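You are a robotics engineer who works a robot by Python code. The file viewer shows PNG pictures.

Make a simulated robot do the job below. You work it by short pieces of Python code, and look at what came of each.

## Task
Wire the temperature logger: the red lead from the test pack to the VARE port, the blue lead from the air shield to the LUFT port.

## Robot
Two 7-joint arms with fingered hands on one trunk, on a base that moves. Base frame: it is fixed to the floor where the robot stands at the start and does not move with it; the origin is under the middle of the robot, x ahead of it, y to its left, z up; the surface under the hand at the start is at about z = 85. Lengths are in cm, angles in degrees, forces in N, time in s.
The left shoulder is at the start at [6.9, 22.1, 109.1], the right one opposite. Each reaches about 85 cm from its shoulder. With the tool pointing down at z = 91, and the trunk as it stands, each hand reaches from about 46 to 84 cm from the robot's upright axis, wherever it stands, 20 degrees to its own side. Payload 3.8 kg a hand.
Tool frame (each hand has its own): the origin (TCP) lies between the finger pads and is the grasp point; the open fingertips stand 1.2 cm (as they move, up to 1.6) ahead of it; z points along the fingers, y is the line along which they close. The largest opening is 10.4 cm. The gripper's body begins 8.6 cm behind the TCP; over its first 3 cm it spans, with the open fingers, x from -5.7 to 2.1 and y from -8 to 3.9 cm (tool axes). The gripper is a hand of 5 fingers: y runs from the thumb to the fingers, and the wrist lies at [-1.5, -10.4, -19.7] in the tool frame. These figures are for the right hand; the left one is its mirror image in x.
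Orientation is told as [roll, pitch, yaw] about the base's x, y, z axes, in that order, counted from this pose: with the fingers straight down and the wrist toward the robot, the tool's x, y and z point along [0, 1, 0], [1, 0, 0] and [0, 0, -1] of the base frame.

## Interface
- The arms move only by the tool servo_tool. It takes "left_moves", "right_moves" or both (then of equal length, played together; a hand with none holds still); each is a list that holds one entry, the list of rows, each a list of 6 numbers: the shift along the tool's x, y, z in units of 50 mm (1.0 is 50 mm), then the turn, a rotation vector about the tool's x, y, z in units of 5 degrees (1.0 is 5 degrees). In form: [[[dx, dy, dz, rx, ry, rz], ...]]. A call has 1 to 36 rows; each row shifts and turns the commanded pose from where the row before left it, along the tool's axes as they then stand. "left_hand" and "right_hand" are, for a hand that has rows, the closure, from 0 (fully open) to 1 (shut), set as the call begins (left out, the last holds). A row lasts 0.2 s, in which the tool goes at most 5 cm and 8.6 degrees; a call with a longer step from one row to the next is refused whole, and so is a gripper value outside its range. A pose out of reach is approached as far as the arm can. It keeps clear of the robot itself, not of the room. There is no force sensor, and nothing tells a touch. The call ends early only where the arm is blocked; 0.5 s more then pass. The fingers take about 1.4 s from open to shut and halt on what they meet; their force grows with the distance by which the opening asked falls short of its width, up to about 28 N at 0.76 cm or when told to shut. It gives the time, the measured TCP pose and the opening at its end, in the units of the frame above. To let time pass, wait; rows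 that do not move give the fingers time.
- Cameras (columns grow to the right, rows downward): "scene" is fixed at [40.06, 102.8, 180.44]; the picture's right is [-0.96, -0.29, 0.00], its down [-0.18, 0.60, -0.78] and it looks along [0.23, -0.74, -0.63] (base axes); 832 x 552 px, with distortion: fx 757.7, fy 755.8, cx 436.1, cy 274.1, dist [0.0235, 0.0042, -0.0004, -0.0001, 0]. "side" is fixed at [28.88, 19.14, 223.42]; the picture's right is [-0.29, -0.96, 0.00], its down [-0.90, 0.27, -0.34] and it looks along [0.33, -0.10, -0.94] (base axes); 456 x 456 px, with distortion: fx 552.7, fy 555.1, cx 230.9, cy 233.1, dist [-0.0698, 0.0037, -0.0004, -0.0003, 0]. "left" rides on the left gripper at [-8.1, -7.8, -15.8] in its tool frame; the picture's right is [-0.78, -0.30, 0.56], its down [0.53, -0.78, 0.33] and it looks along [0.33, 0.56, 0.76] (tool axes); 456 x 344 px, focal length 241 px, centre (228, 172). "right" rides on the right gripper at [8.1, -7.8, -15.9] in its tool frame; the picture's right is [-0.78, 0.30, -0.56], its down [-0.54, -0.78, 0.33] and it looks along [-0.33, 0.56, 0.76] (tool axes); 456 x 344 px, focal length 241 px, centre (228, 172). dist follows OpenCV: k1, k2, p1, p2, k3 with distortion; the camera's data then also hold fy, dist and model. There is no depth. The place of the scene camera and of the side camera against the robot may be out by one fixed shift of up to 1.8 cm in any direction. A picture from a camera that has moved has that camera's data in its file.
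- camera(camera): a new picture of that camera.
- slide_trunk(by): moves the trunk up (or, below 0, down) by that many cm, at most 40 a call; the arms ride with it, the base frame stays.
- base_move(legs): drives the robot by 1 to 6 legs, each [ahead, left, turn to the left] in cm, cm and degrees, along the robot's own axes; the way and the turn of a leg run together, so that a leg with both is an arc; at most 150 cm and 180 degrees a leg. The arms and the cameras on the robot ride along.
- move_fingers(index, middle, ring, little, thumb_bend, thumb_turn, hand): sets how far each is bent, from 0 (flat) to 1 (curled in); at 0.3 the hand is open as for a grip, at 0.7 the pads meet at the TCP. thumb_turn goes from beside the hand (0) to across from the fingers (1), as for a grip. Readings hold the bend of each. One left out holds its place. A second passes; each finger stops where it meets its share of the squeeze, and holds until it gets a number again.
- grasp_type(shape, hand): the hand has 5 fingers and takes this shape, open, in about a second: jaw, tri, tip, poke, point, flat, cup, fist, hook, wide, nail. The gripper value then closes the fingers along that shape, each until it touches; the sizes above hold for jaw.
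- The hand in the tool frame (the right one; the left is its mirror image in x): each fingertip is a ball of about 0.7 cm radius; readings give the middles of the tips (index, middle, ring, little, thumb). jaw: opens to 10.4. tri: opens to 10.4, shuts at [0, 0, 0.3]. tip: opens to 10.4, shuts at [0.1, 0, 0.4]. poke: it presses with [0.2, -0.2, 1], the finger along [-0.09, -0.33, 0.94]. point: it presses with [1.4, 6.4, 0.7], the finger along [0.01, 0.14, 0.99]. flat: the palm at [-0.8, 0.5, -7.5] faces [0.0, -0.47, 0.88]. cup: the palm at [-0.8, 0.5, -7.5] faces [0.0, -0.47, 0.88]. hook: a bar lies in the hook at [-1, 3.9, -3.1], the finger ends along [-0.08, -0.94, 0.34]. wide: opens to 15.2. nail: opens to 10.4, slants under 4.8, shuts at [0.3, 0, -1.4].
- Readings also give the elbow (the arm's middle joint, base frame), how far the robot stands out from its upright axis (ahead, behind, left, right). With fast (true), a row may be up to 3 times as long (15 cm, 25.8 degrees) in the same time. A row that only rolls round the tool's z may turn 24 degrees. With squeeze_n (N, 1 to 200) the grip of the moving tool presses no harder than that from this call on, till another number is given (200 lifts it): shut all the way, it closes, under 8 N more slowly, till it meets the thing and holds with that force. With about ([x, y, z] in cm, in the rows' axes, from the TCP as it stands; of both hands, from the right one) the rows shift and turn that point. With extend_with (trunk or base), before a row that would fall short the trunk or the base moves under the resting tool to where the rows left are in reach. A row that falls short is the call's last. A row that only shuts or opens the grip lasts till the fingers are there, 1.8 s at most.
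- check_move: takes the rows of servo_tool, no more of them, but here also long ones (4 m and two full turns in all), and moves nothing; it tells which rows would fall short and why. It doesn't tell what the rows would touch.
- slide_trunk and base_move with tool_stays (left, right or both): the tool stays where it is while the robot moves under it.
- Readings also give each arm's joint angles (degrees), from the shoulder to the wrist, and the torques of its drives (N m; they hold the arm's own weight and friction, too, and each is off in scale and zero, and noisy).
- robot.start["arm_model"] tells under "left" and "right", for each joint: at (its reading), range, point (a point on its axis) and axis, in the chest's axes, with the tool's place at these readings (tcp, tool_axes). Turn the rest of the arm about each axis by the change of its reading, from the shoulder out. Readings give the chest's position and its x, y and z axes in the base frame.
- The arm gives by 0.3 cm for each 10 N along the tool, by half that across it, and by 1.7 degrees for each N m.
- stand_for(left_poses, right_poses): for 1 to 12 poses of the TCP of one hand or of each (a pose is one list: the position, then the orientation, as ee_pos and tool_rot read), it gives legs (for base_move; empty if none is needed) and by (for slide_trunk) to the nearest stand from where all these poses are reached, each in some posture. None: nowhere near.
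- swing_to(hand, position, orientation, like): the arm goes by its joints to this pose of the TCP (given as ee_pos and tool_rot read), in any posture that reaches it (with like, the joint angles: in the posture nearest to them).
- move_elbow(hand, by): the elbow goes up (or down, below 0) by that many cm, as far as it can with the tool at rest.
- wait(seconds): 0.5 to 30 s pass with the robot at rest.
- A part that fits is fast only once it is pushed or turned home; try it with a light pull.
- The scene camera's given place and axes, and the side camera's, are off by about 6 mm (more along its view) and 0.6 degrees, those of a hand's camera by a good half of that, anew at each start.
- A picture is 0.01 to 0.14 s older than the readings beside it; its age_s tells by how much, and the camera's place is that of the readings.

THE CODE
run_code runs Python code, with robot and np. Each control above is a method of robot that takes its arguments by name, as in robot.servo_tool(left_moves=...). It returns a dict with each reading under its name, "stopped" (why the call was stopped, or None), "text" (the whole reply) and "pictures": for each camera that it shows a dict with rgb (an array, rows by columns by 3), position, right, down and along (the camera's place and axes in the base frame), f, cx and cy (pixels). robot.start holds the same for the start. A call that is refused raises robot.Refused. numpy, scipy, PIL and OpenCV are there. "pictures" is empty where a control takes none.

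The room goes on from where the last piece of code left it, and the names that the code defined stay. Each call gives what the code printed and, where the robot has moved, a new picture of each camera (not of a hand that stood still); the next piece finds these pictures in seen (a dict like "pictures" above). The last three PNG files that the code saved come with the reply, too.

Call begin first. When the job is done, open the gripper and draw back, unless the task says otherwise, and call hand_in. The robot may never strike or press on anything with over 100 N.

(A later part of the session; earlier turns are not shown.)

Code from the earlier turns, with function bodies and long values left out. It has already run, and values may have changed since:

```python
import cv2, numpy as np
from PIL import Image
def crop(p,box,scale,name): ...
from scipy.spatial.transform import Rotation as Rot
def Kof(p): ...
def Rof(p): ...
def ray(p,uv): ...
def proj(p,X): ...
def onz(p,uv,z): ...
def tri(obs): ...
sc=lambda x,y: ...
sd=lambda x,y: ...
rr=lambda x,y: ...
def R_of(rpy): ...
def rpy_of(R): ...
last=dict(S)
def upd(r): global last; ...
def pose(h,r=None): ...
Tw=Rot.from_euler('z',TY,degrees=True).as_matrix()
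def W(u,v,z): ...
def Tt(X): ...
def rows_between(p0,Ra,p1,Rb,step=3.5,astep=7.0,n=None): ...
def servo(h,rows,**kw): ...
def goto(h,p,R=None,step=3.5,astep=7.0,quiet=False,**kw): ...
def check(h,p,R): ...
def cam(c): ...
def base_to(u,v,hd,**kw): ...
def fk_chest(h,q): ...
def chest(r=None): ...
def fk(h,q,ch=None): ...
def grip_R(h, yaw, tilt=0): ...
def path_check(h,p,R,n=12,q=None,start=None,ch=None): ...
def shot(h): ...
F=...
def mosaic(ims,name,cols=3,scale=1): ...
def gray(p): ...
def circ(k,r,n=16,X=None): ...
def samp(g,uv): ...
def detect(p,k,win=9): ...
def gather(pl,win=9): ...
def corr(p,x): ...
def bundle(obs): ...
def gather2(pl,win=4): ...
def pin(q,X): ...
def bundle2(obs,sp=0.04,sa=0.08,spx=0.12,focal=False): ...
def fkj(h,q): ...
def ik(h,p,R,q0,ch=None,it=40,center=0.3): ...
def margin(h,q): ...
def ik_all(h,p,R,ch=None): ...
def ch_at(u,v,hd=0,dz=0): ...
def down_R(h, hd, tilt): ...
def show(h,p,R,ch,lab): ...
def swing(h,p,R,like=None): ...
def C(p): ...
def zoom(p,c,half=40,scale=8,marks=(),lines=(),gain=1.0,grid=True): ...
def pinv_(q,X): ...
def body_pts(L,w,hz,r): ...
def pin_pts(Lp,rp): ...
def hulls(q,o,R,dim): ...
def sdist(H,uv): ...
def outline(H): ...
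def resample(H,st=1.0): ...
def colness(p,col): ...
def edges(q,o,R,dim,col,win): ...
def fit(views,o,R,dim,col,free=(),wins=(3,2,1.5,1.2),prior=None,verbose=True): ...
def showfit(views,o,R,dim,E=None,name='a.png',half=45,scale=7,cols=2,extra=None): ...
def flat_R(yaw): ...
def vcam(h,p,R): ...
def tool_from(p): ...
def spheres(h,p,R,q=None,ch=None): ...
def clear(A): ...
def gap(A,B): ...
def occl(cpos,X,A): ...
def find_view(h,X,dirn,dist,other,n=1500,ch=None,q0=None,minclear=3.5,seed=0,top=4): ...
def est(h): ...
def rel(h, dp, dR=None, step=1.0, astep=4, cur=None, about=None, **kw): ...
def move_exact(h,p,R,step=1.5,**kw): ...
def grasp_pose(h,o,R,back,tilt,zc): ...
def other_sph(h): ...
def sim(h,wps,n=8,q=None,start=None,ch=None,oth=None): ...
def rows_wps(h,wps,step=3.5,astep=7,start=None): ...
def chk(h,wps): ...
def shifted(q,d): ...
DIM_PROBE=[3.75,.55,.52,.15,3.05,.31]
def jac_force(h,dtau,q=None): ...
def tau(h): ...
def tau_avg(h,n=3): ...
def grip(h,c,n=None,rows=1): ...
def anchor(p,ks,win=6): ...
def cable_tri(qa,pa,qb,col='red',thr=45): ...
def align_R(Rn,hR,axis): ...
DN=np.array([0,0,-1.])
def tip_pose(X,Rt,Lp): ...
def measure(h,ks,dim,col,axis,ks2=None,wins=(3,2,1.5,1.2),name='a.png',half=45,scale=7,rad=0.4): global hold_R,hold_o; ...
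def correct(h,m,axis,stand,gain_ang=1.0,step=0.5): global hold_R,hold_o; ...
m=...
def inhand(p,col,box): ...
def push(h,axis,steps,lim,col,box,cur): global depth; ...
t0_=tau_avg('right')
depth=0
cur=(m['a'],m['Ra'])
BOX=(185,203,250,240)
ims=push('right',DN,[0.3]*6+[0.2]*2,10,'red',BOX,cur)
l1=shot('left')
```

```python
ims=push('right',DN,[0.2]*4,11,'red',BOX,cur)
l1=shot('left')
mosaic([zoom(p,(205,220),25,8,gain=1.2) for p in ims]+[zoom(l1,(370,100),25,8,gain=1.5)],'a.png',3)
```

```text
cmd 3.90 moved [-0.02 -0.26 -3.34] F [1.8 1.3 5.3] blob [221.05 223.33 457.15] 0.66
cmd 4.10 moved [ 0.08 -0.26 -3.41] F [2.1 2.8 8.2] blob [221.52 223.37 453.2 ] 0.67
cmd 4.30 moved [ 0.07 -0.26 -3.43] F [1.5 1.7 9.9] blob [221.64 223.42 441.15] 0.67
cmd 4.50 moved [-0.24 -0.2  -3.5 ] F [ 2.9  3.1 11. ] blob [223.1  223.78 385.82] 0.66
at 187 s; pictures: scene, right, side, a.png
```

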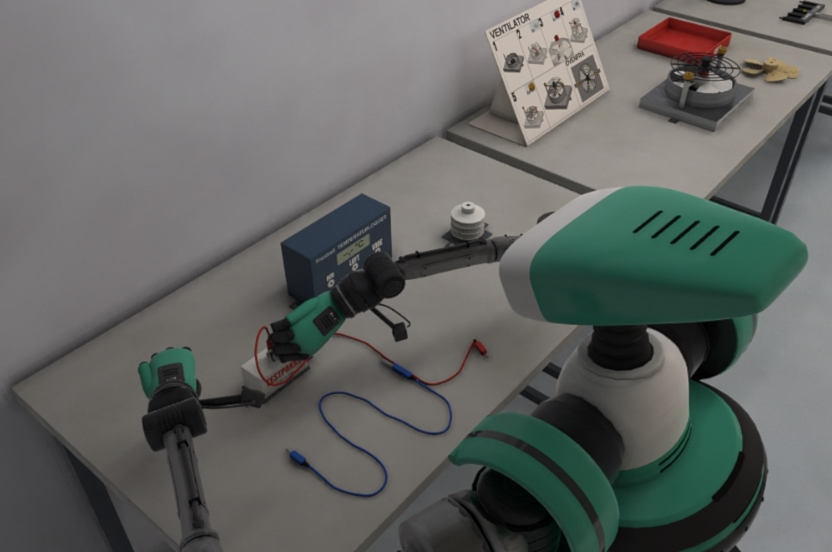

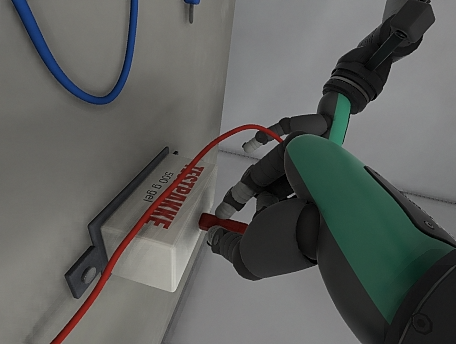

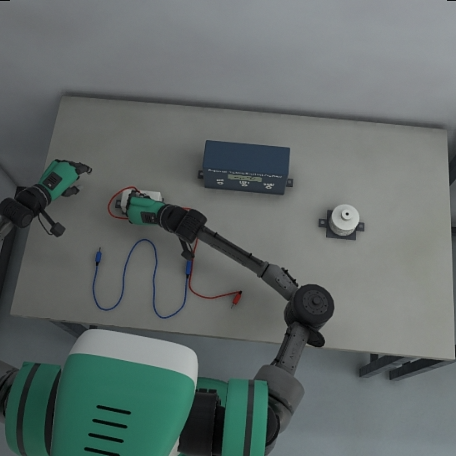

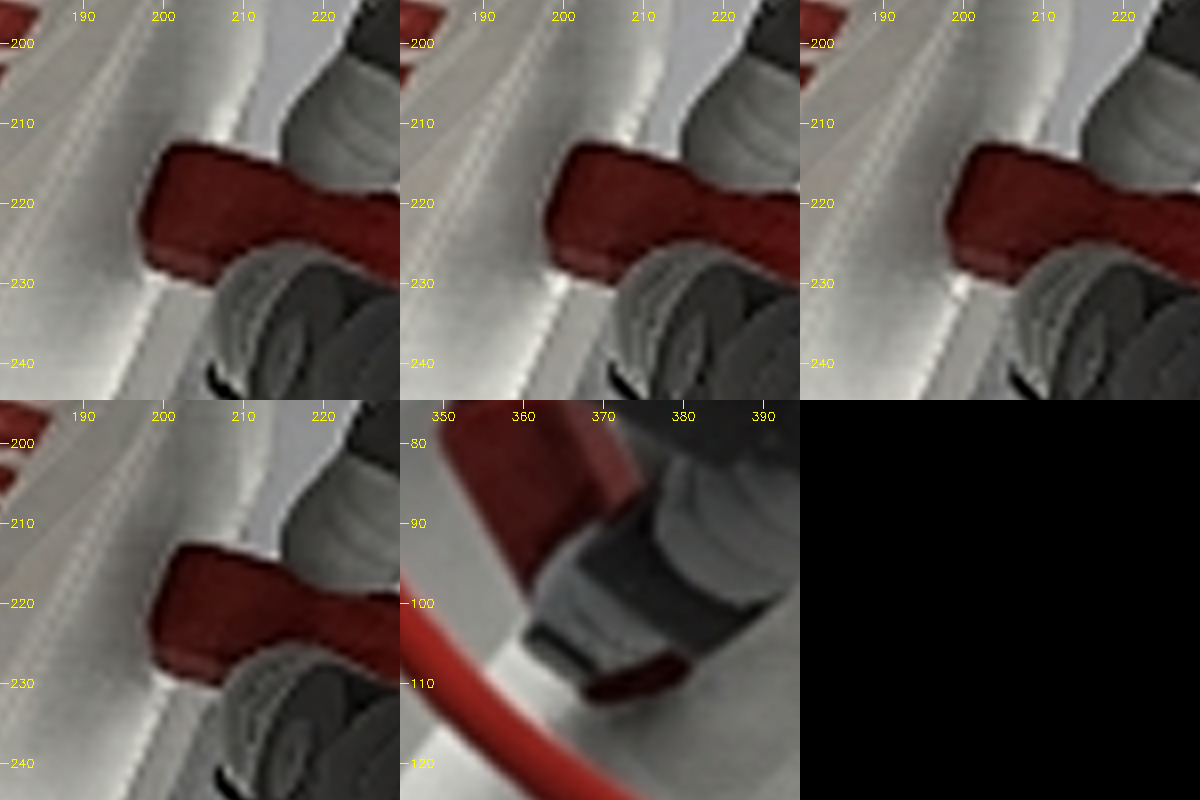

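```python
rel('right',[0,0,0.75],cur=cur,step=0.25);depth-=0.75
print(jac_force('right',tau_avg('right',2)-t0_))
grip('right',0.72,None,3)
p,a,Ra=est('right');cur2=(a,Ra)
back=-(Ra[:,2]*[1,1,0]);back/=np.linalg.norm(back)
rel('right',back*3,cur=cur2,step=0.7)
r2=shot('right');l2=shot('left')
Rp=m['R'].copy()
qr2,ql2=C(r2),shifted(C(l2),(-1.1,-0.15))
mosaic([zoom(q,proj(q,F['pack']+[0,0,2]),38,8,gain=g,lines=[outline(hulls(q,F['pack'],Rp,DIM_PROBE)[0])]) for q,g in[(qr2,1.2),(ql2,1.5)]],'a.png',2)
mosaic([zoom(q,proj(q,F['pack']+[0,0,.5]),20,15,gain=g) for q,g in[(qr2,1.2),(ql2,1.5)]],'b.png',2)
```

```text
[0.5  1.55 2.67]
right width 3.28 [0.04, 2.22, 0.47] [0.0, -2.34, 0.26] [0.58, 0.94, 0.95, 0.96, 0.58, 1.0]
at 192 s; pictures: scene, right, side, a.png, b.png
```

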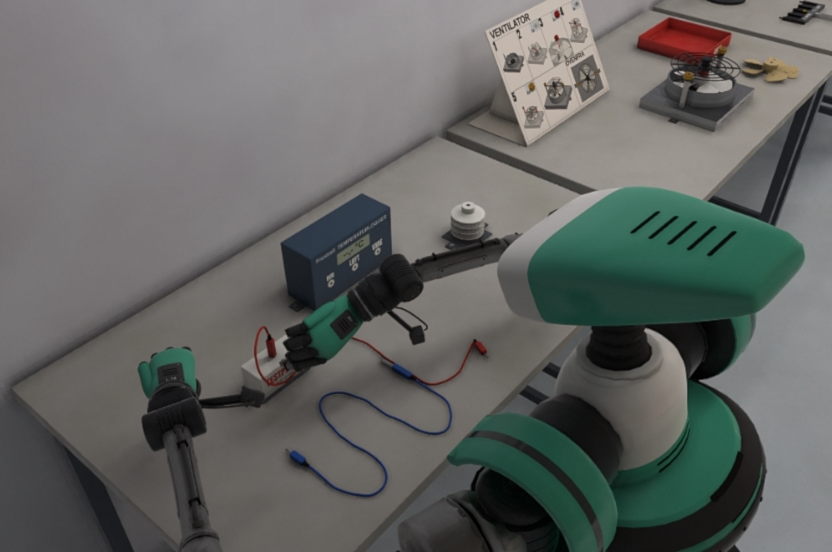

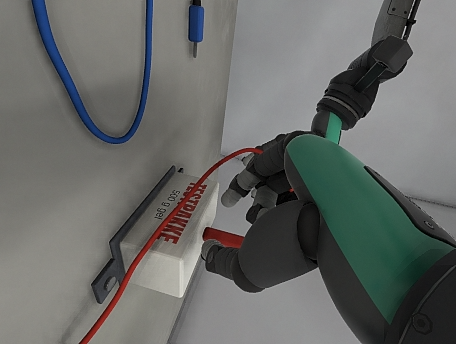

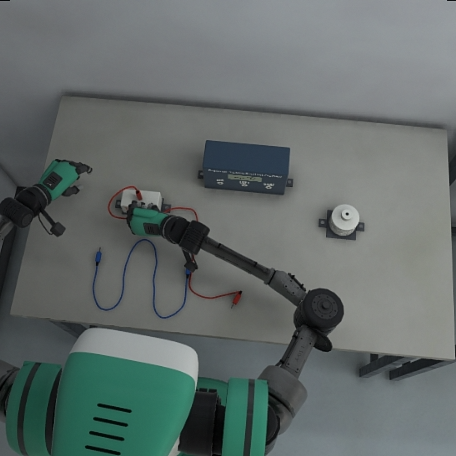

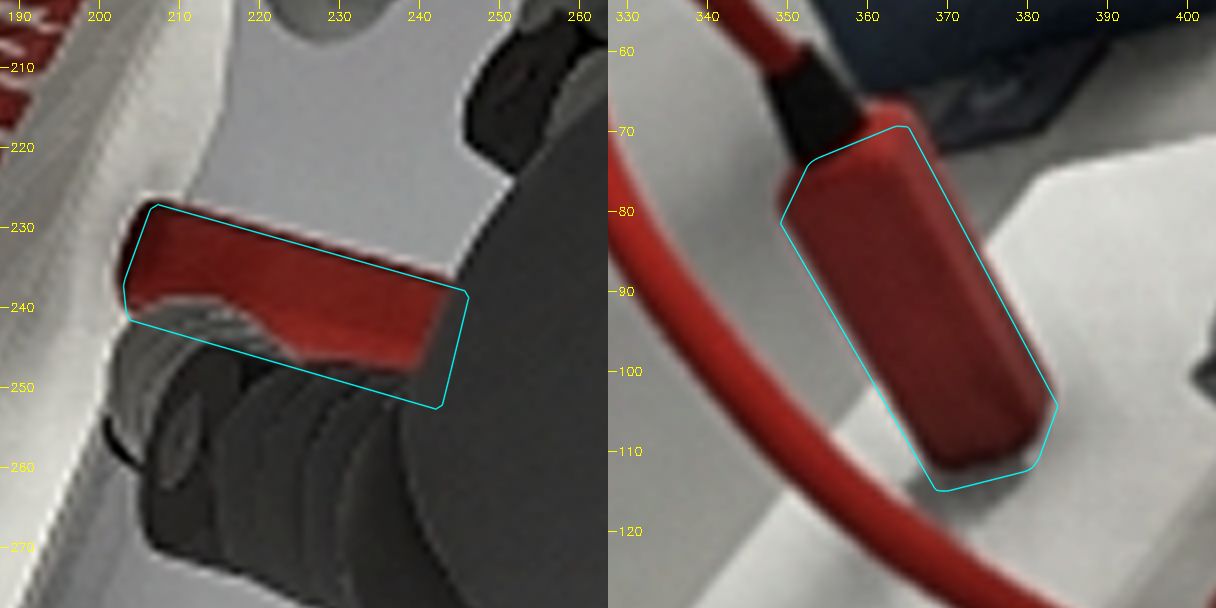

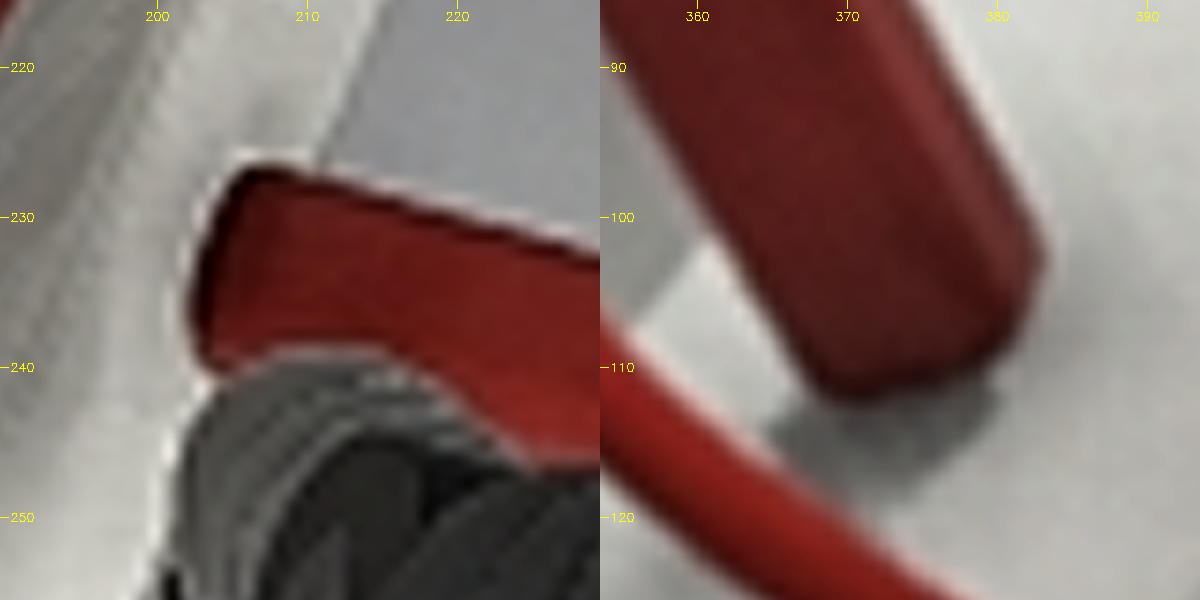

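```python
def azel(az,el): return W(np.cos(np.radians(az))*np.cos(np.radians(el)),np.sin(np.radians(az))*np.cos(np.radians(el)),np.sin(np.radians(el)))
stuff=np.array([np.r_[F['pack']+[0,0,z],0.8] for z in(1,3,5)]+[np.r_[W(76,61,99),1.5],np.r_[W(74,64,96),1.5],np.r_[W(72,61,91),1.5]])
oth=np.r_[other_sph('right'),stuff]
for az in(200,225):
    vw=find_view('right',F['pack'],azel(az,1.5),17,oth,n=2500,minclear=2.5,top=4)
```

```text
35 [81.01 53.72 97.67] [-63. -58. 101.] [ 70.  30. -72.  86.  63.  20. -30.] [ 87. 193.] {'table': 3.5, 'logger': 6.3, 'pack': 4.5, 'shield': 18.4, 'wall': 25.8} 4.7
at 192 s; pictures: none, as the robot has not moved
```

```python
Rq=down_R('right',0,17);pq=W(77.5,50.5,94.2)
c=vcam('right',pq,Rq);print(Tt(c['position']),proj(c,[F['pack'],F['pack']+[0,0,4]]))
wps=[(W(71,53,96),down_R('right',15,30)),(pq,Rq)]
sim('right',wps,oth=oth)
goto('right',*wps[0],step=1.2,astep=3)
r3=move_exact('right',pq,Rq,step=1.2);q=C(r3);print(Tt(q['position']),Tt(last['right_elbow']))
mosaic([zoom(q,proj(q,F['pack']+[0,0,2]),40,8,gain=1.2,lines=[outline(hulls(q,F['pack'],Rp,DIM_PROBE)[0])]),zoom(q,proj(q,F['pack']+[0,0,.3]),20,16,gain=1.2)],'a.png',2)
```

```text
[60.14 43.2  91.04] [[216.85 124.79]
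 [256.28 143.74]]
  sim [71. 53. 96.] ikerr 0.00 margin 30 |q6| 31 gap 1.4 {'table': 6.7, 'logger': 13.3, 'pack': 1.4, 'shield': 20.5, 'wall': 34.0} [ 81.  38. -72. 114.  52. -38. -44.]
  sim [77.5 50.5 94.2] ikerr 0.00 margin 30 |q6| 38 gap 2.9 {'table': 3.6, 'logger': 7.7, 'pack': 2.8, 'shield': 21.3, 'wall': 29.4} [ 67.  32. -66. 108.  15. -38. -30.]
right at [71.24 53.12 95.81] err [ 0.24  0.12 -0.19] ang err 0.33 w 3.28 q [83.3, 38.4, -74.7, 113.3, 52.6, -35.7, -43.0]
right cam-pose [77.55 50.63 94.26] err [0.05 0.13 0.06] ang [-0.06  0.2   0.12] ee err [0.1  0.02 0.02]
[60.18 43.29 91.17] [44.23 10.88 96.68]
at 195 s; pictures: scene, right, side, a.png
```

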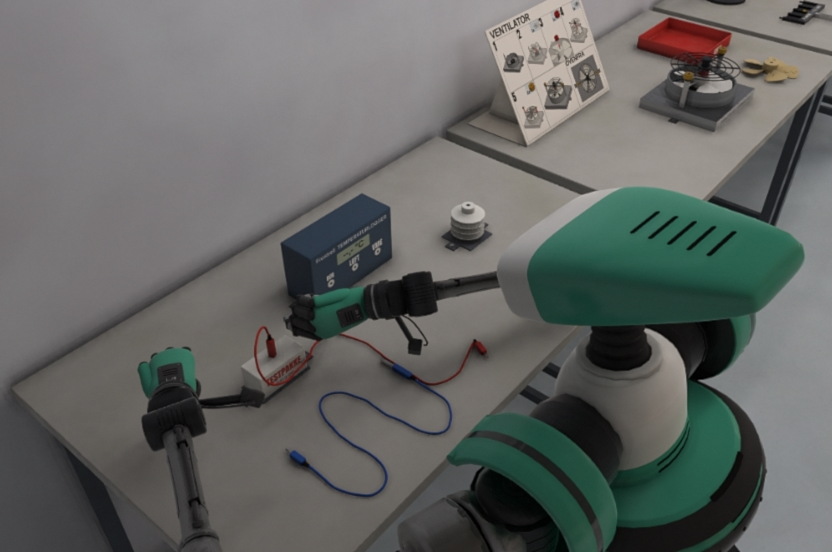

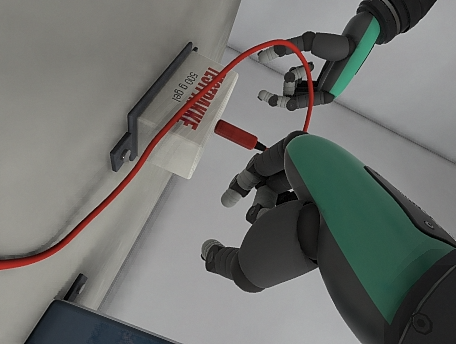

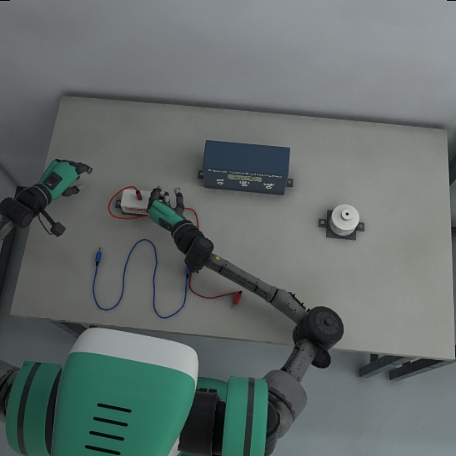

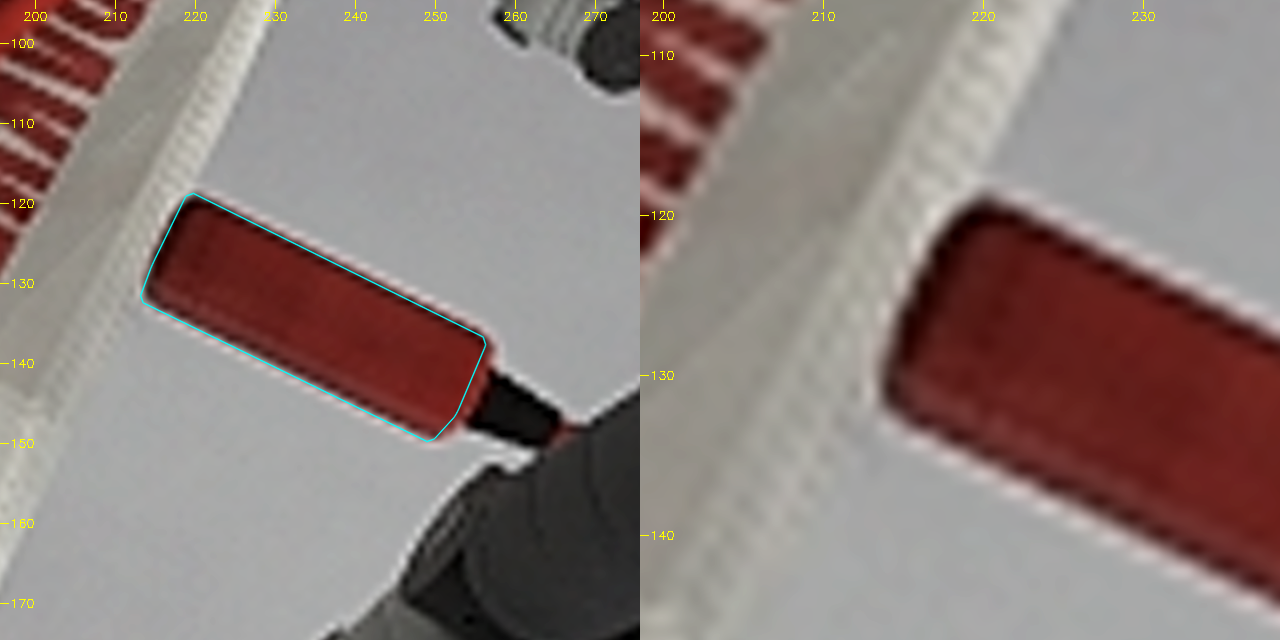

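```python
DIM_PROBE[0]=3.88
stuff_red=stuff.copy()
w=[(W(72,44,101),down_R('right',0,30)),(W(66,30,106),Tw@R_of((0,-10,10)))]
sim('right',w,oth=oth);chk('right',w)
for p,R in w: goto('right',p,R,step=2,astep=5)
w=[(W(76,77,104),Tw@R_of((0,-15,-20))),(W(64,70,110),Tw@R_of((0,0,-10)))]
sim('left',w)
for p,R in w: goto('left',p,R,step=2.5)
```

```text
sim [ 72.  44. 101.] ikerr 0.00 margin 21 |q6| 40 gap 3.9 {'table': 5.1, 'logger': 7.6, 'pack': 3.9, 'shield': 21.3, 'wall': 30.0} [ 81.  48. -63. 123.  47. -49. -32.]
  sim [ 66.  30. 106.] ikerr 0.00 margin 15 |q6| 55 gap 14.4 {'table': 11.0, 'logger': 11.2, 'pack': 14.2, 'shield': 24.5, 'wall': 35.5} [ 89.  59. -49. 125.  64. -88.  48.]
  check: every row is in reach
right at [ 71.77  43.89 101.02] err [-0.23 -0.11  0.02] ang err 0.14 w 3.28 q [81.0, 48.2, -63.8, 122.7, 47.4, -49.1, -32.1]
right at [ 66.13  30.06 106.17] err [0.13 0.06 0.17] ang err 0.22 w 3.28 q [80.8, 53.9, -40.1, 124.5, 60.6, -93.2, 45.0]
  sim [ 76.  77. 104.] ikerr 0.00 margin 42 |q6| 25 gap 33.0 {'table': 8.1, 'logger': 28.7, 'pack': 10.2, 'shield': 63.4, 'wall': 26.3} [101.  72. -72. 100.  85. -56.   9.]
  sim [ 64.  70. 110.] ikerr 0.00 margin 25 |q6| 60 gap 22.6 {'table': 18.3, 'logger': 33.0, 'pack': 18.3, 'shield': 63.5, 'wall': 29.7} [112.  67. -66. 115.  85. -90.  38.]
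left at [ 75.87  77.02 103.99] err [-0.13  0.02 -0.01] ang err 0.33 w 3.02 q [112.5, 73.1, -85.5, 100.6, 87.7, -52.7, 9.9]
left at [ 64.    70.06 110.14] err [-0.    0.06  0.14] ang err 0.37 w 3.02 q [123.5, 68.8, -79.6, 115.5, 87.9, -85.2, 38.2]
at 204 s; pictures: scene, right, left, side
```

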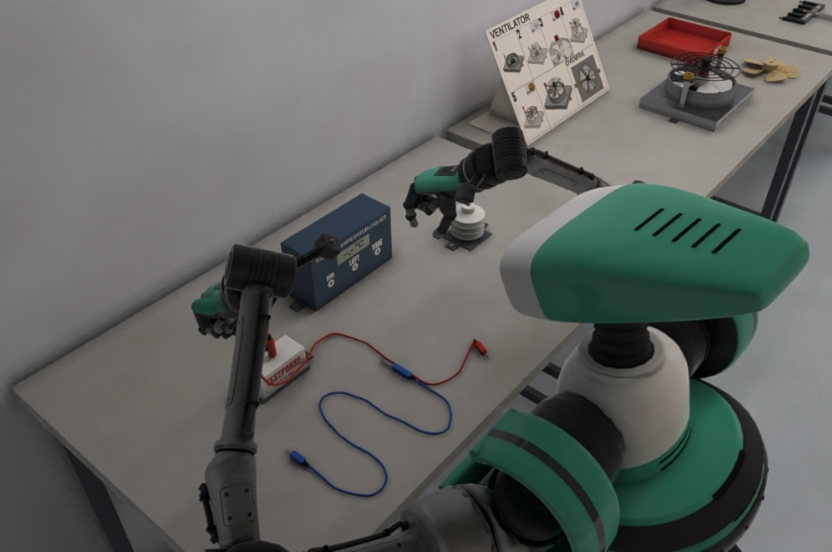

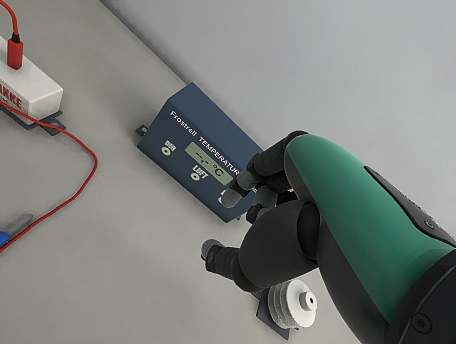

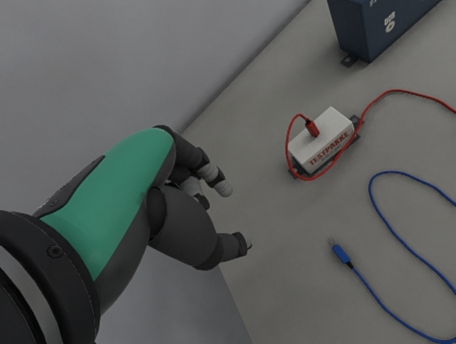

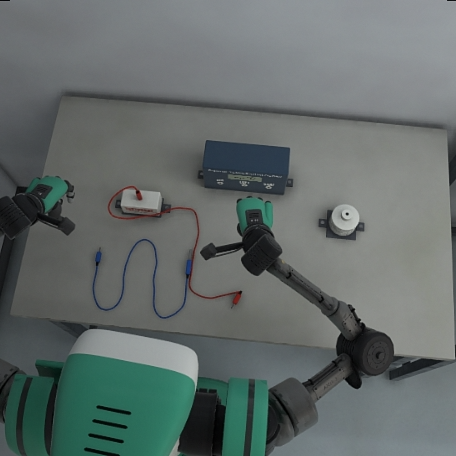

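```python
base_to(14,33,0)
pv_=[]
for pp,R in [((62,24,95),Tw@R_of((0,0,10))),((54,21,91),grip_R('right',165,10)),((55,26,90),grip_R('right',130,0))]:
    sim('right',[(W(*pp),R)]);goto('right',W(*pp),R,step=2.5);pv_.append(shot('right'))
X0=W(52.3,30.2,85.6)
mosaic([zoom(p,proj(C(p),X0),40,6) for p in pv_],'a.png',3)
```

```text
base [14.4 32.7] -0.3999999999999986
  sim [62. 24. 95.] ikerr 0.00 margin 17 |q6| 86 gap 19.0 {'table': 8.8, 'logger': 15.9, 'pack': 29.4, 'shield': 14.8, 'wall': 38.7} [ 93.  50. -73. 127.  58. -86.  64.]
right at [61.97 24.03 94.85] err [-0.03  0.03 -0.15] ang err 0.22 w 3.28 q [75.8, 43.3, -52.7, 127.5, 51.4, -98.0, 56.6]
  sim [54. 21. 91.] ikerr 0.00 margin 14 |q6| 69 gap 21.2 {'table': 4.8, 'logger': 17.2, 'pack': 29.5, 'shield': 15.0, 'wall': 42.1} [ 71.  64. -53. 123. 105. -72. -19.]
right at [54.12 20.87 91.28] err [ 0.12 -0.13  0.28] ang err 0.37 w 3.28 q [59.1, 59.4, -40.0, 122.8, 100.1, -78.0, -17.6]
  sim [55. 26. 90.] ikerr 0.00 margin 6 |q6| 70 gap 26.8 {'table': 3.8, 'logger': 21.5, 'pack': 28.5, 'shield': 17.3, 'wall': 46.5} [ 71.  56. -58. 138.  61. -76.  36.]
right at [54.9  26.07 89.77] err [-0.1   0.07 -0.23] ang err 0.51 w 3.28 q [62.8, 52.3, -50.2, 138.3, 58.3, -81.0, 33.7]
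at 212 s; pictures: scene, right, left, side, a.png
```

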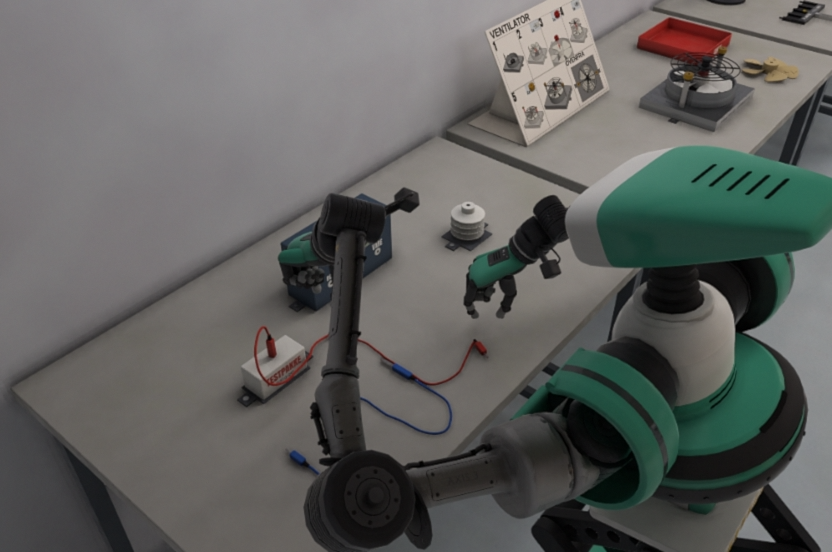

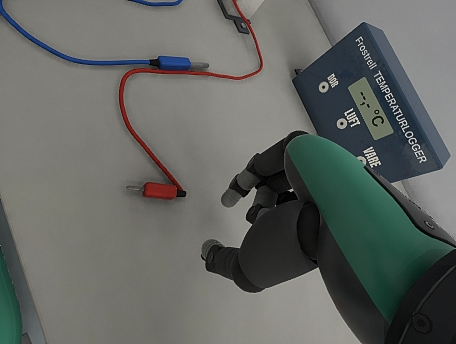

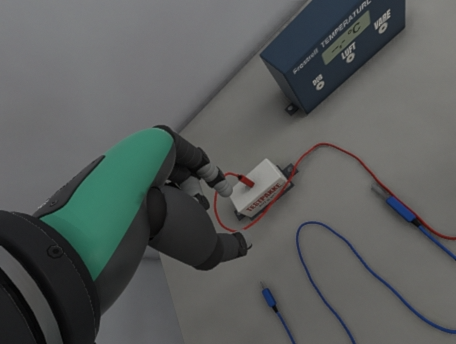

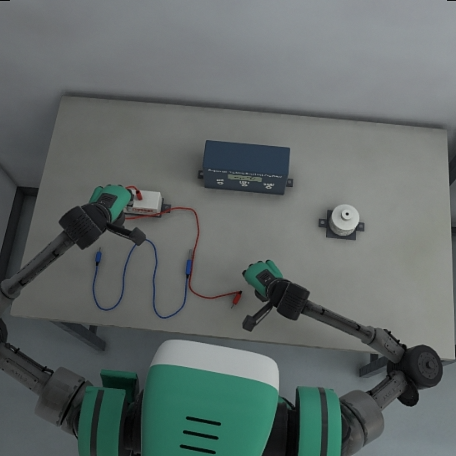

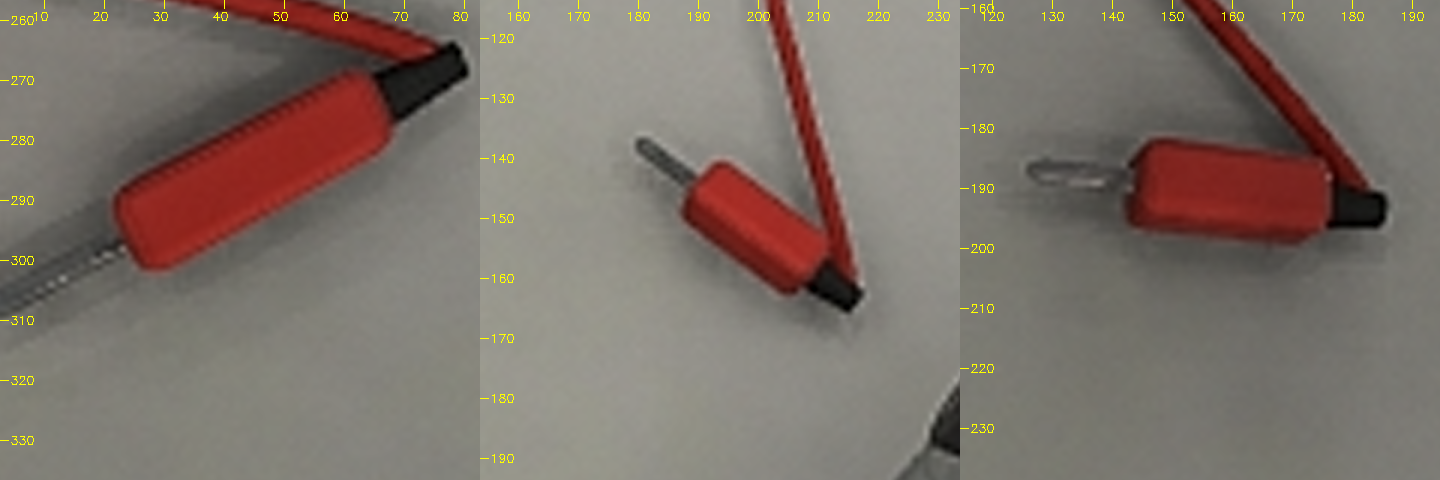

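```python
V=[C(p) for p in pv_]
tipc,e=tri([(V[1],(180.7,138)),(V[2],(127.5,187))]);print(Tt(tipc),e)
rear,e=tri([(V[0],(79.5,266.3)),(V[1],(216,163.5)),(V[2],(184.5,193.5))]);print(Tt(rear),e)
d=(tipc-rear)/np.linalg.norm(tipc-rear);yaw=np.degrees(np.arctan2(*Tt(d)[1::-1]));print(yaw,np.linalg.norm(tipc-rear))
o,R,dim,E=fit(V,tipc-d*1.35,flat_R(yaw),[2.6,.55,.55,.2,1.45,.18],'red',free=[0,1,2,4,5],prior=lambda o2,R2,d:R2[2,:2]*300)
print(Tt(o),Tt(R.T),dim);showfit(V,o,R,dim,None,cols=3,half=35,scale=6)
plug_o,plug_R=o.copy(),R.copy()
def ortho(q,c,half=6,res=0.025,z=85.25,Rr=None):
    Rr=Tw if Rr is None else Rr;n=int(2*half/res);a=half-np.arange(n)*res
    U,Vv=np.meshgrid(a,a,indexing='ij');X=c+np.outer(U.ravel(),Rr[:,0])+np.outer(Vv.ravel(),Rr[:,1]);X[:,2]=z
    uv=proj(q,X).reshape(n,n,2).astype(np.float32);im=cv2.remap(q['rgb'],uv[...,0],uv[...,1],cv2.INTER_CUBIC)
    for k in range(-int(half),int(half)+1):
        i=int((half-k)/res);im[i:i+1,::4]=255;im[::4,i:i+1]=255
    return im
Image.fromarray(ortho(V[2],plug_o,6,0.02,Rr=plug_R)).save('b.png')
```

```text
[50.54 31.83 85.6 ] [[0.0, -0.0], [-0.0, 0.0]]
[55.09 29.71 85.72] [[-1.6, 0.6], [0.6, 0.5], [0.4, 0.1]]
155.0460374580124 5.0210726618075
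fit med|res| 0.13 [[101, 51], [46, 24], [62, 22]]
[51.78 31.23 85.68] [[-0.91  0.42  0.  ]
 [-0.42 -0.91 -0.  ]
 [-0.   -0.    1.  ]] [2.61 0.59 0.52 0.2  1.51 0.18]
at 212 s; pictures: a.png, b.png
```

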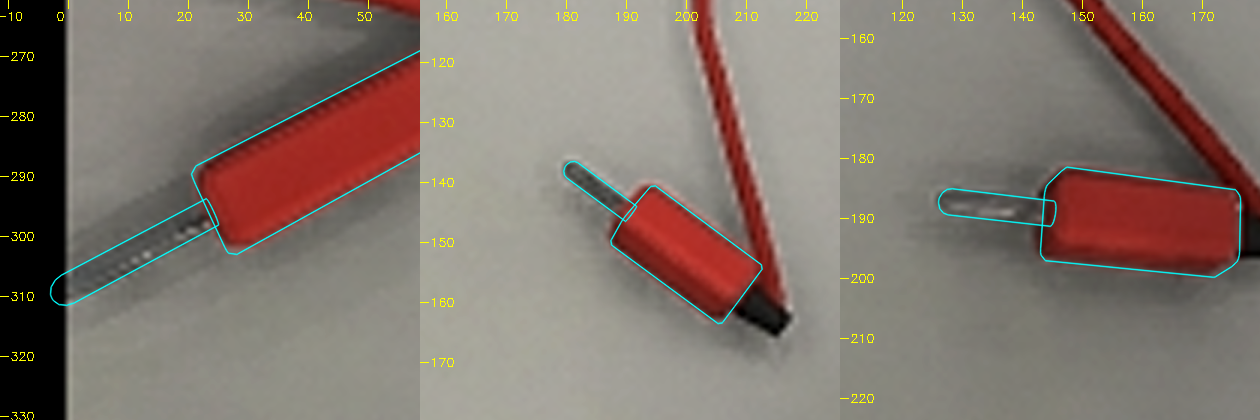

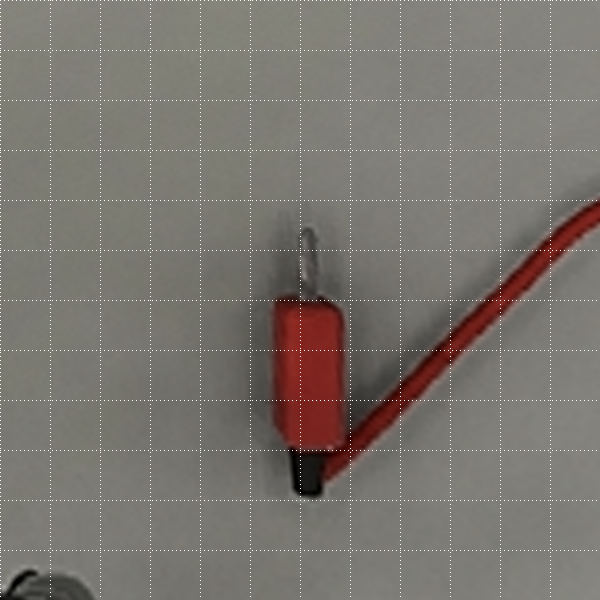

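```python
DIM_PLUG=[2.6,.58,.53,.2,1.5,.175]
goto('right',W(62,18,104),Tw@R_of((0,0,10)),step=2.5)
goto('right',W(62,14,108),Tw@R_of((0,0,0)),step=2.5)
UD=Tw@np.array([1,0,0.]);e_=F['DOR']-F['VARE'];UD=np.array([e_[1],-e_[0],0]);UD/=np.linalg.norm(UD);print(Tt(UD))
pg,Rg=grasp_pose('left',plug_o,plug_R,1.5,35,85.87)
far=np.array([[0,0,0,1.]])
for bu,bv in [(15,14),(16,8),(17,18)]:
    ch=ch_at(bu,bv);print(bu,bv)
    q0=np.array(last['left_joint angles']);st=(W(bu+49,bv+23,110),Tw@R_of((0,0,-10)))
    sim('left',[(pg+[0,0,8],grip_R('left',170,20)),(pg,Rg),(pg+[0,0,7],Rg),(W(63,28,93),grip_R('left',270,15)),(W(74,25,91),grip_R('left',360,35)),(F['VARE']-UD*1.5,grip_R('left',0,35))],q=q0,start=st,ch=ch,oth=far)
```

```text
right at [ 61.86  18.13 104.06] err [-0.14  0.13  0.06] ang err 0.36 w 3.28 q [82.9, 48.9, -41.1, 124.3, 66.1, -103.5, 48.4]
right at [ 61.87  13.89 107.9 ] err [-0.13 -0.11 -0.1 ] ang err 0.24 w 3.28 q [94.6, 55.6, -47.3, 121.7, 71.7, -105.2, 54.9]
[ 1.   -0.01  0.  ]
15 14
  sim [53.34 30.51 94.12] ikerr 0.00 margin 26 |q6| 77 gap 99.0 {'table': 7.9, 'logger': 19.3, 'pack': 22.9, 'shield': 23.2, 'wall': 39.6} [ 92.  61. -74. 107. 128. -89. -45.]
  sim [53.34 30.51 86.12] ikerr 0.00 margin 15 |q6| 91 gap 99.0 {'table': -0.0, 'logger': 9.2, 'pack': 16.7, 'shield': 20.3, 'wall': 33.7} [  90.   47.  -86.   90.  128. -100.  -56.]
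  sim [53.34 30.51 93.12] ikerr 0.00 margin 11 |q6| 99 gap 99.0 {'table': 0.9, 'logger': 9.5, 'pack': 17.1, 'shield': 20.3, 'wall': 33.7} [  99.   48.  -87.   92.  136. -104.  -52.]
  sim [63. 28. 93.] ikerr 0.00 margin 12 |q6| 58 gap 99.0 {'table': 6.8, 'logger': 13.6, 'pack': 19.9, 'shield': 20.2, 'wall': 34.7} [ 98.  69. -82. 132.  64. -67.  73.]
  sim [74. 25. 91.] ikerr 0.83 margin 1 |q6| 72 gap 99.0 {'table': 4.9, 'logger': 8.0, 'pack': 21.5, 'shield': 11.1, 'wall': 33.0} [  99.   24.  -91.   98.   45. -114.  167.]
  sim [81.45 24.83 89.47] ikerr 0.08 margin 1 |q6| 99 gap 99.0 {'table': 3.3, 'logger': 0.5, 'pack': 23.5, 'shield': 9.0, 'wall': 25.5} [  95.   17.  -87.   78.   37. -107.  156.]
16 8
  sim [53.34 30.51 94.12] ikerr 0.00 margin 21 |q6| 78 gap 99.0 {'table': 7.9, 'logger': 18.9, 'pack': 22.9, 'shield': 23.2, 'wall': 39.2} [ 93.  70. -74. 107. 130. -94. -52.]
  sim [53.34 30.51 86.12] ikerr 0.00 margin 12 |q6| 95 gap 99.0 {'table': -0.0, 'logger': 9.2, 'pack': 17.3, 'shield': 20.3, 'wall': 33.7} [  91.   55.  -88.   93.  128. -103.  -62.]
  sim [53.34 30.51 93.12] ikerr 0.00 margin 8 |q6| 99 gap 99.0 {'table': 0.9, 'logger': 9.5, 'pack': 17.7, 'shield': 20.3, 'wall': 33.7} [ 102.   56.  -91.   94.  136. -107.  -58.]
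  sim [63. 28. 93.] ikerr 0.00 margin 11 |q6| 57 gap 99.0 {'table': 6.8, 'logger': 13.6, 'pack': 19.9, 'shield': 20.2, 'wall': 34.7} [ 96.  81. -79. 133.  70. -62.  62.]
  sim [74. 25. 91.] ikerr 0.88 margin 1 |q6| 66 gap 99.0 {'table': 4.9, 'logger': 8.0, 'pack': 21.5, 'shield': 11.1, 'wall': 33.0} [  95.   35.  -87.  107.   40. -114.  162.]
  sim [81.45 24.83 89.47] ikerr 0.07 margin 1 |q6| 99 gap 99.0 {'table': 3.3, 'logger': 0.5, 'pack': 23.9, 'shield': 9.0, 'wall': 25.5} [  92.   28.  -85.   88.   35. -107.  154.]
17 18
  sim [53.34 30.51 94.12] ikerr 0.00 margin 26 |q6| 76 gap 99.0 {'table': 7.9, 'logger': 18.4, 'pack': 22.8, 'shield': 23.2, 'wall': 38.3} [ 92.  58. -74. 112. 127. -85. -39.]
  sim [53.34 30.51 86.12] ikerr 0.00 margin 19 |q6| 87 gap 99.0 {'table': -0.0, 'logger': 9.2, 'pack': 15.8, 'shield': 20.3, 'wall': 33.7} [ 87.  44. -84.  95. 127. -96. -50.]
  sim [53.34 30.51 93.12] ikerr 0.00 margin 15 |q6| 97 gap 99.0 {'table': 0.9, 'logger': 9.5, 'pack': 16.2, 'shield': 20.3, 'wall': 33.7} [  95.   45.  -83.   97.  135. -100.  -45.]
  sim [63. 28. 93.] ikerr 0.00 margin 9 |q6| 58 gap 99.0 {'table': 6.8, 'logger': 13.6, 'pack': 19.5, 'shield': 20.2, 'wall': 34.7} [ 99.  63. -82. 135.  60. -72.  81.]
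  sim [74. 25. 91.] ikerr 1.70 margin 1 |q6| 78 gap 99.0 {'table': 4.9, 'logger': 8.0, 'pack': 21.5, 'shield': 11.1, 'wall': 33.0} [ 102.   18.  -95.   97.   51. -114.  171.]
  sim [81.45 24.83 89.47] ikerr 0.90 margin 1 |q6| 99 gap 99.0 {'table': 3.3, 'logger': 0.5, 'pack': 21.4, 'shield': 9.0, 'wall': 25.5} [  96.   12.  -90.   77.   40. -110.  161.]
at 215 s; pictures: scene, right, side
```

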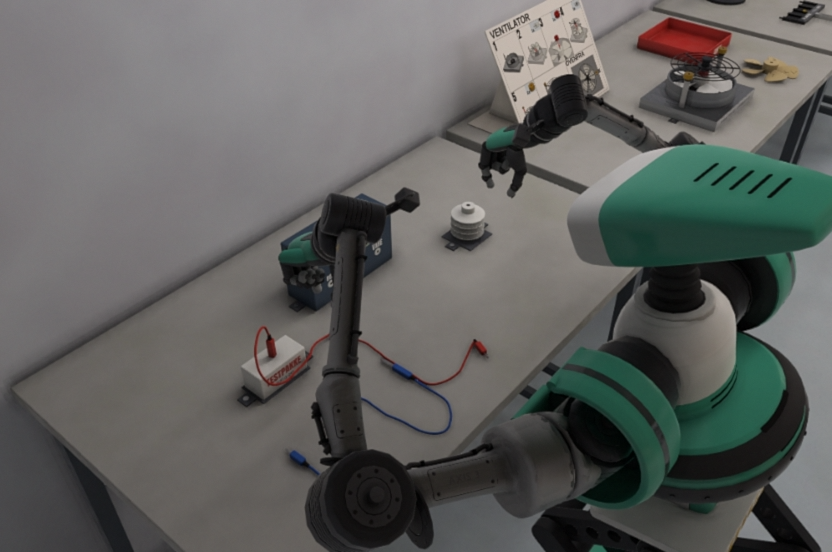

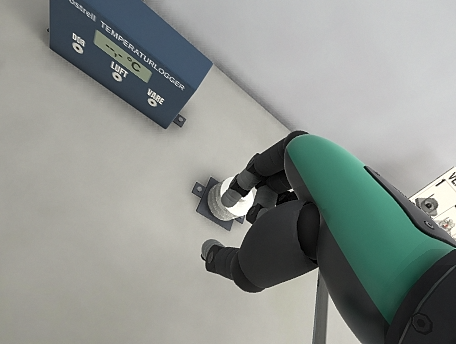

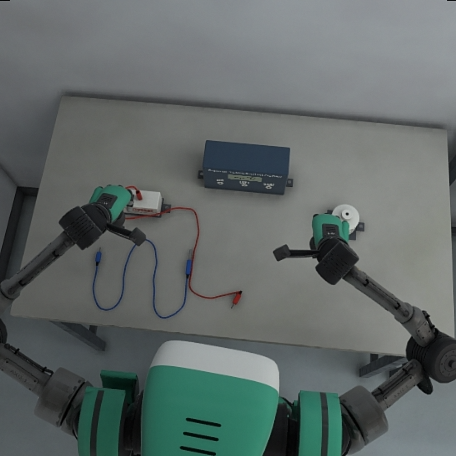

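```python
def plug_R_(h,yaw,tilt,roll):
    d=W(np.cos(np.radians(yaw)),np.sin(np.radians(yaw)),0);return Rot.from_rotvec(d*np.radians(roll)).as_matrix()@grip_R(h,yaw,tilt)
for bu,bv,roll in [(15,16,-28),(16,22,-28),(16,16,-40)]:
    ch=ch_at(bu,bv);print(bu,bv,roll)
    q0=np.array(last['left_joint angles']);st=(W(bu+49,bv+23,110),Tw@R_of((0,0,-10)))
    sim('left',[(pg+[0,0,8],grip_R('left',170,20)),(pg,Rg),(pg+[0,0,7],grip_R('left',160,25)),(W(65,28,93),plug_R_('left',270,15,-10)),(W(74,25,91),plug_R_('left',360,35,roll)),(F['VARE']-UD*1.5,plug_R_('left',0,35,roll))],q=q0,start=st,ch=ch,oth=far)
```

```text
15 16 -28
  sim [53.34 30.51 94.12] ikerr 0.00 margin 27 |q6| 77 gap 99.0 {'table': 7.9, 'logger': 19.3, 'pack': 22.9, 'shield': 23.2, 'wall': 39.6} [ 92.  59. -74. 107. 128. -88. -43.]
  sim [53.34 30.51 86.12] ikerr 0.00 margin 16 |q6| 89 gap 99.0 {'table': -0.0, 'logger': 9.2, 'pack': 16.4, 'shield': 20.3, 'wall': 33.7} [ 89.  44. -85.  90. 128. -99. -54.]
  sim [53.34 30.51 93.12] ikerr 0.00 margin 17 |q6| 95 gap 99.0 {'table': 0.9, 'logger': 9.9, 'pack': 17.0, 'shield': 20.5, 'wall': 34.1} [ 96.  52. -80. 100. 131. -95. -49.]
  sim [65. 28. 93.] ikerr 0.00 margin 25 |q6| 64 gap 99.0 {'table': 6.6, 'logger': 12.2, 'pack': 20.6, 'shield': 19.4, 'wall': 37.2} [101.  59. -82. 119.  75. -72.  69.]
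  sim [74. 25. 91.] ikerr 0.03 margin 1 |q6| 73 gap 99.0 {'table': 4.3, 'logger': 8.0, 'pack': 19.8, 'shield': 13.8, 'wall': 33.0} [  86.   33.  -72.  105.   48. -103.  171.]
  sim [81.45 24.83 89.47] ikerr 0.00 margin 4 |q6| 99 gap 99.0 {'table': 2.8, 'logger': 0.5, 'pack': 20.8, 'shield': 13.3, 'wall': 25.5} [  78.   22.  -59.   86.   34. -100.  155.]
16 22 -28
  sim [53.34 30.51 94.12] ikerr 0.00 margin 27 |q6| 75 gap 99.0 {'table': 7.9, 'logger': 18.9, 'pack': 21.6, 'shield': 23.2, 'wall': 39.2} [ 92.  51. -74. 109. 125. -83. -35.]
  sim [53.34 30.51 86.12] ikerr 0.00 margin 20 |q6| 85 gap 99.0 {'table': -0.0, 'logger': 9.2, 'pack': 15.2, 'shield': 20.3, 'wall': 33.7} [ 87.  37. -83.  91. 127. -95. -48.]
  sim [53.34 30.51 93.12] ikerr 0.00 margin 21 |q6| 90 gap 99.0 {'table': 0.9, 'logger': 9.9, 'pack': 15.8, 'shield': 20.5, 'wall': 34.1} [ 93.  44. -78. 102. 128. -90. -42.]
  sim [65. 28. 93.] ikerr 0.00 margin 25 |q6| 64 gap 99.0 {'table': 6.6, 'logger': 12.2, 'pack': 20.6, 'shield': 19.4, 'wall': 37.2} [103.  49. -85. 119.  72. -74.  78.]
  sim [74. 25. 91.] ikerr 0.41 margin 1 |q6| 76 gap 99.0 {'table': 4.3, 'logger': 8.0, 'pack': 19.3, 'shield': 13.8, 'wall': 33.0} [  82.   22.  -68.  101.   41. -109.  171.]
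  sim [81.45 24.83 89.47] ikerr 0.00 margin 3 |q6| 99 gap 99.0 {'table': 2.8, 'logger': 0.5, 'pack': 19.0, 'shield': 13.3, 'wall': 25.5} [  75.   11.  -56.   82.   26. -104.  156.]
16 16 -40
  sim [53.34 30.51 94.12] ikerr 0.00 margin 27 |q6| 77 gap 99.0 {'table': 7.9, 'logger': 18.9, 'pack': 22.9, 'shield': 23.2, 'wall': 39.2} [ 92.  60. -74. 110. 128. -87. -42.]
  sim [53.34 30.51 86.12] ikerr 0.00 margin 17 |q6| 89 gap 99.0 {'table': -0.0, 'logger': 9.2, 'pack': 16.2, 'shield': 20.3, 'wall': 33.7} [ 88.  45. -85.  93. 128. -98. -53.]
  sim [53.34 30.51 93.12] ikerr 0.00 margin 17 |q6| 94 gap 99.0 {'table': 0.9, 'logger': 9.9, 'pack': 16.8, 'shield': 20.5, 'wall': 34.1} [ 95.  53. -80. 103. 131. -94. -48.]
  sim [65. 28. 93.] ikerr 0.00 margin 22 |q6| 65 gap 99.0 {'table': 6.6, 'logger': 12.2, 'pack': 20.6, 'shield': 19.4, 'wall': 37.2} [101.  60. -82. 122.  75. -73.  70.]
  sim [74. 25. 91.] ikerr 0.49 margin 1 |q6| 73 gap 99.0 {'table': 4.1, 'logger': 8.0, 'pack': 19.4, 'shield': 14.8, 'wall': 33.0} [ 78.  39. -63. 111.  50. -96. 171.]
  sim [81.45 24.83 89.47] ikerr 0.00 margin 3 |q6| 97 gap 99.0 {'table': 2.6, 'logger': 0.5, 'pack': 19.3, 'shield': 14.5, 'wall': 25.5} [ 69.  24. -47.  92.  35. -97. 155.]
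at 215 s; pictures: none, as the robot has not moved
```

```python
for bu,bv,hd in [(15,14,0),(12,12,0),(15,4,0),(12,4,0),(15,0,0),(16,8,12)]:
    ch=ch_at(bu,bv,hd)
    for roll in(0,-20):
        out=[]
        for du in(6,1.5):
            q,e=ik('left',F['VARE']-UD*du,plug_R_('left',0,35,roll),[85,22,-70,86,34,-100,150],ch);out.append((round(e,2),round(margin('left',q)),q.round().astype(int).tolist(),round(fk('left',q,ch)[2][3][2])))
        print(bu,bv,hd,roll,out)
```

```text
15 14 0 0 [(np.float64(0.43), 1, [90, 21, -83, 90, 34, -114, 159], 104), (np.float64(0.0), 5, [87, 16, -77, 78, 26, -110, 150], 103)]
15 14 0 -20 [(np.float64(0.0), 6, [75, 26, -61, 97, 31, -109, 157], 98), (np.float64(0.0), 11, [79, 22, -62, 85, 30, -104, 152], 100)]
12 12 0 0 [(np.float64(0.0), 3, [87, 21, -78, 85, 28, -112, 152], 103), (np.float64(0.0), 9, [87, 15, -74, 71, 23, -106, 145], 102)]
12 12 0 -20 [(np.float64(0.0), 10, [78, 27, -62, 91, 32, -105, 153], 99), (np.float64(0.0), 16, [81, 22, -62, 78, 31, -99, 149], 101)]
15 4 0 0 [(np.float64(0.0), 4, [85, 37, -77, 100, 29, -111, 151], 103), (np.float64(0.0), 9, [84, 32, -74, 88, 26, -106, 146], 102)]
15 4 0 -20 [(np.float64(0.0), 13, [75, 43, -61, 104, 38, -102, 153], 100), (np.float64(0.0), 18, [79, 38, -62, 92, 37, -97, 148], 101)]
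12 4 0 0 [(np.float64(0.0), 7, [85, 34, -75, 92, 27, -108, 147], 102), (np.float64(0.0), 12, [85, 27, -72, 79, 23, -103, 142], 102)]
12 4 0 -20 [(np.float64(0.0), 16, [78, 40, -62, 96, 37, -99, 150], 101), (np.float64(0.0), 21, [81, 34, -62, 83, 36, -94, 145], 101)]
15 0 0 0 [(np.float64(0.0), 7, [83, 43, -74, 102, 28, -108, 148], 102), (np.float64(0.0), 11, [83, 37, -72, 90, 26, -104, 143], 102)]
15 0 0 -20 [(np.float64(0.0), 17, [75, 49, -60, 105, 40, -98, 150], 101), (np.float64(0.0), 21, [78, 43, -61, 93, 39, -94, 145], 101)]
16 8 12 0 [(np.float64(0.0), 6, [88, 14, -80, 86, 27, -109, 150], 103), (np.float64(0.0), 12, [87, 7, -77, 72, 23, -103, 144], 102)]
16 8 12 -20 [(np.float64(0.0), 13, [81, 20, -67, 91, 34, -102, 152], 100), (np.float64(0.0), 19, [84, 14, -68, 78, 34, -96, 147], 101)]
at 215 s; pictures: none, as the robot has not moved
```

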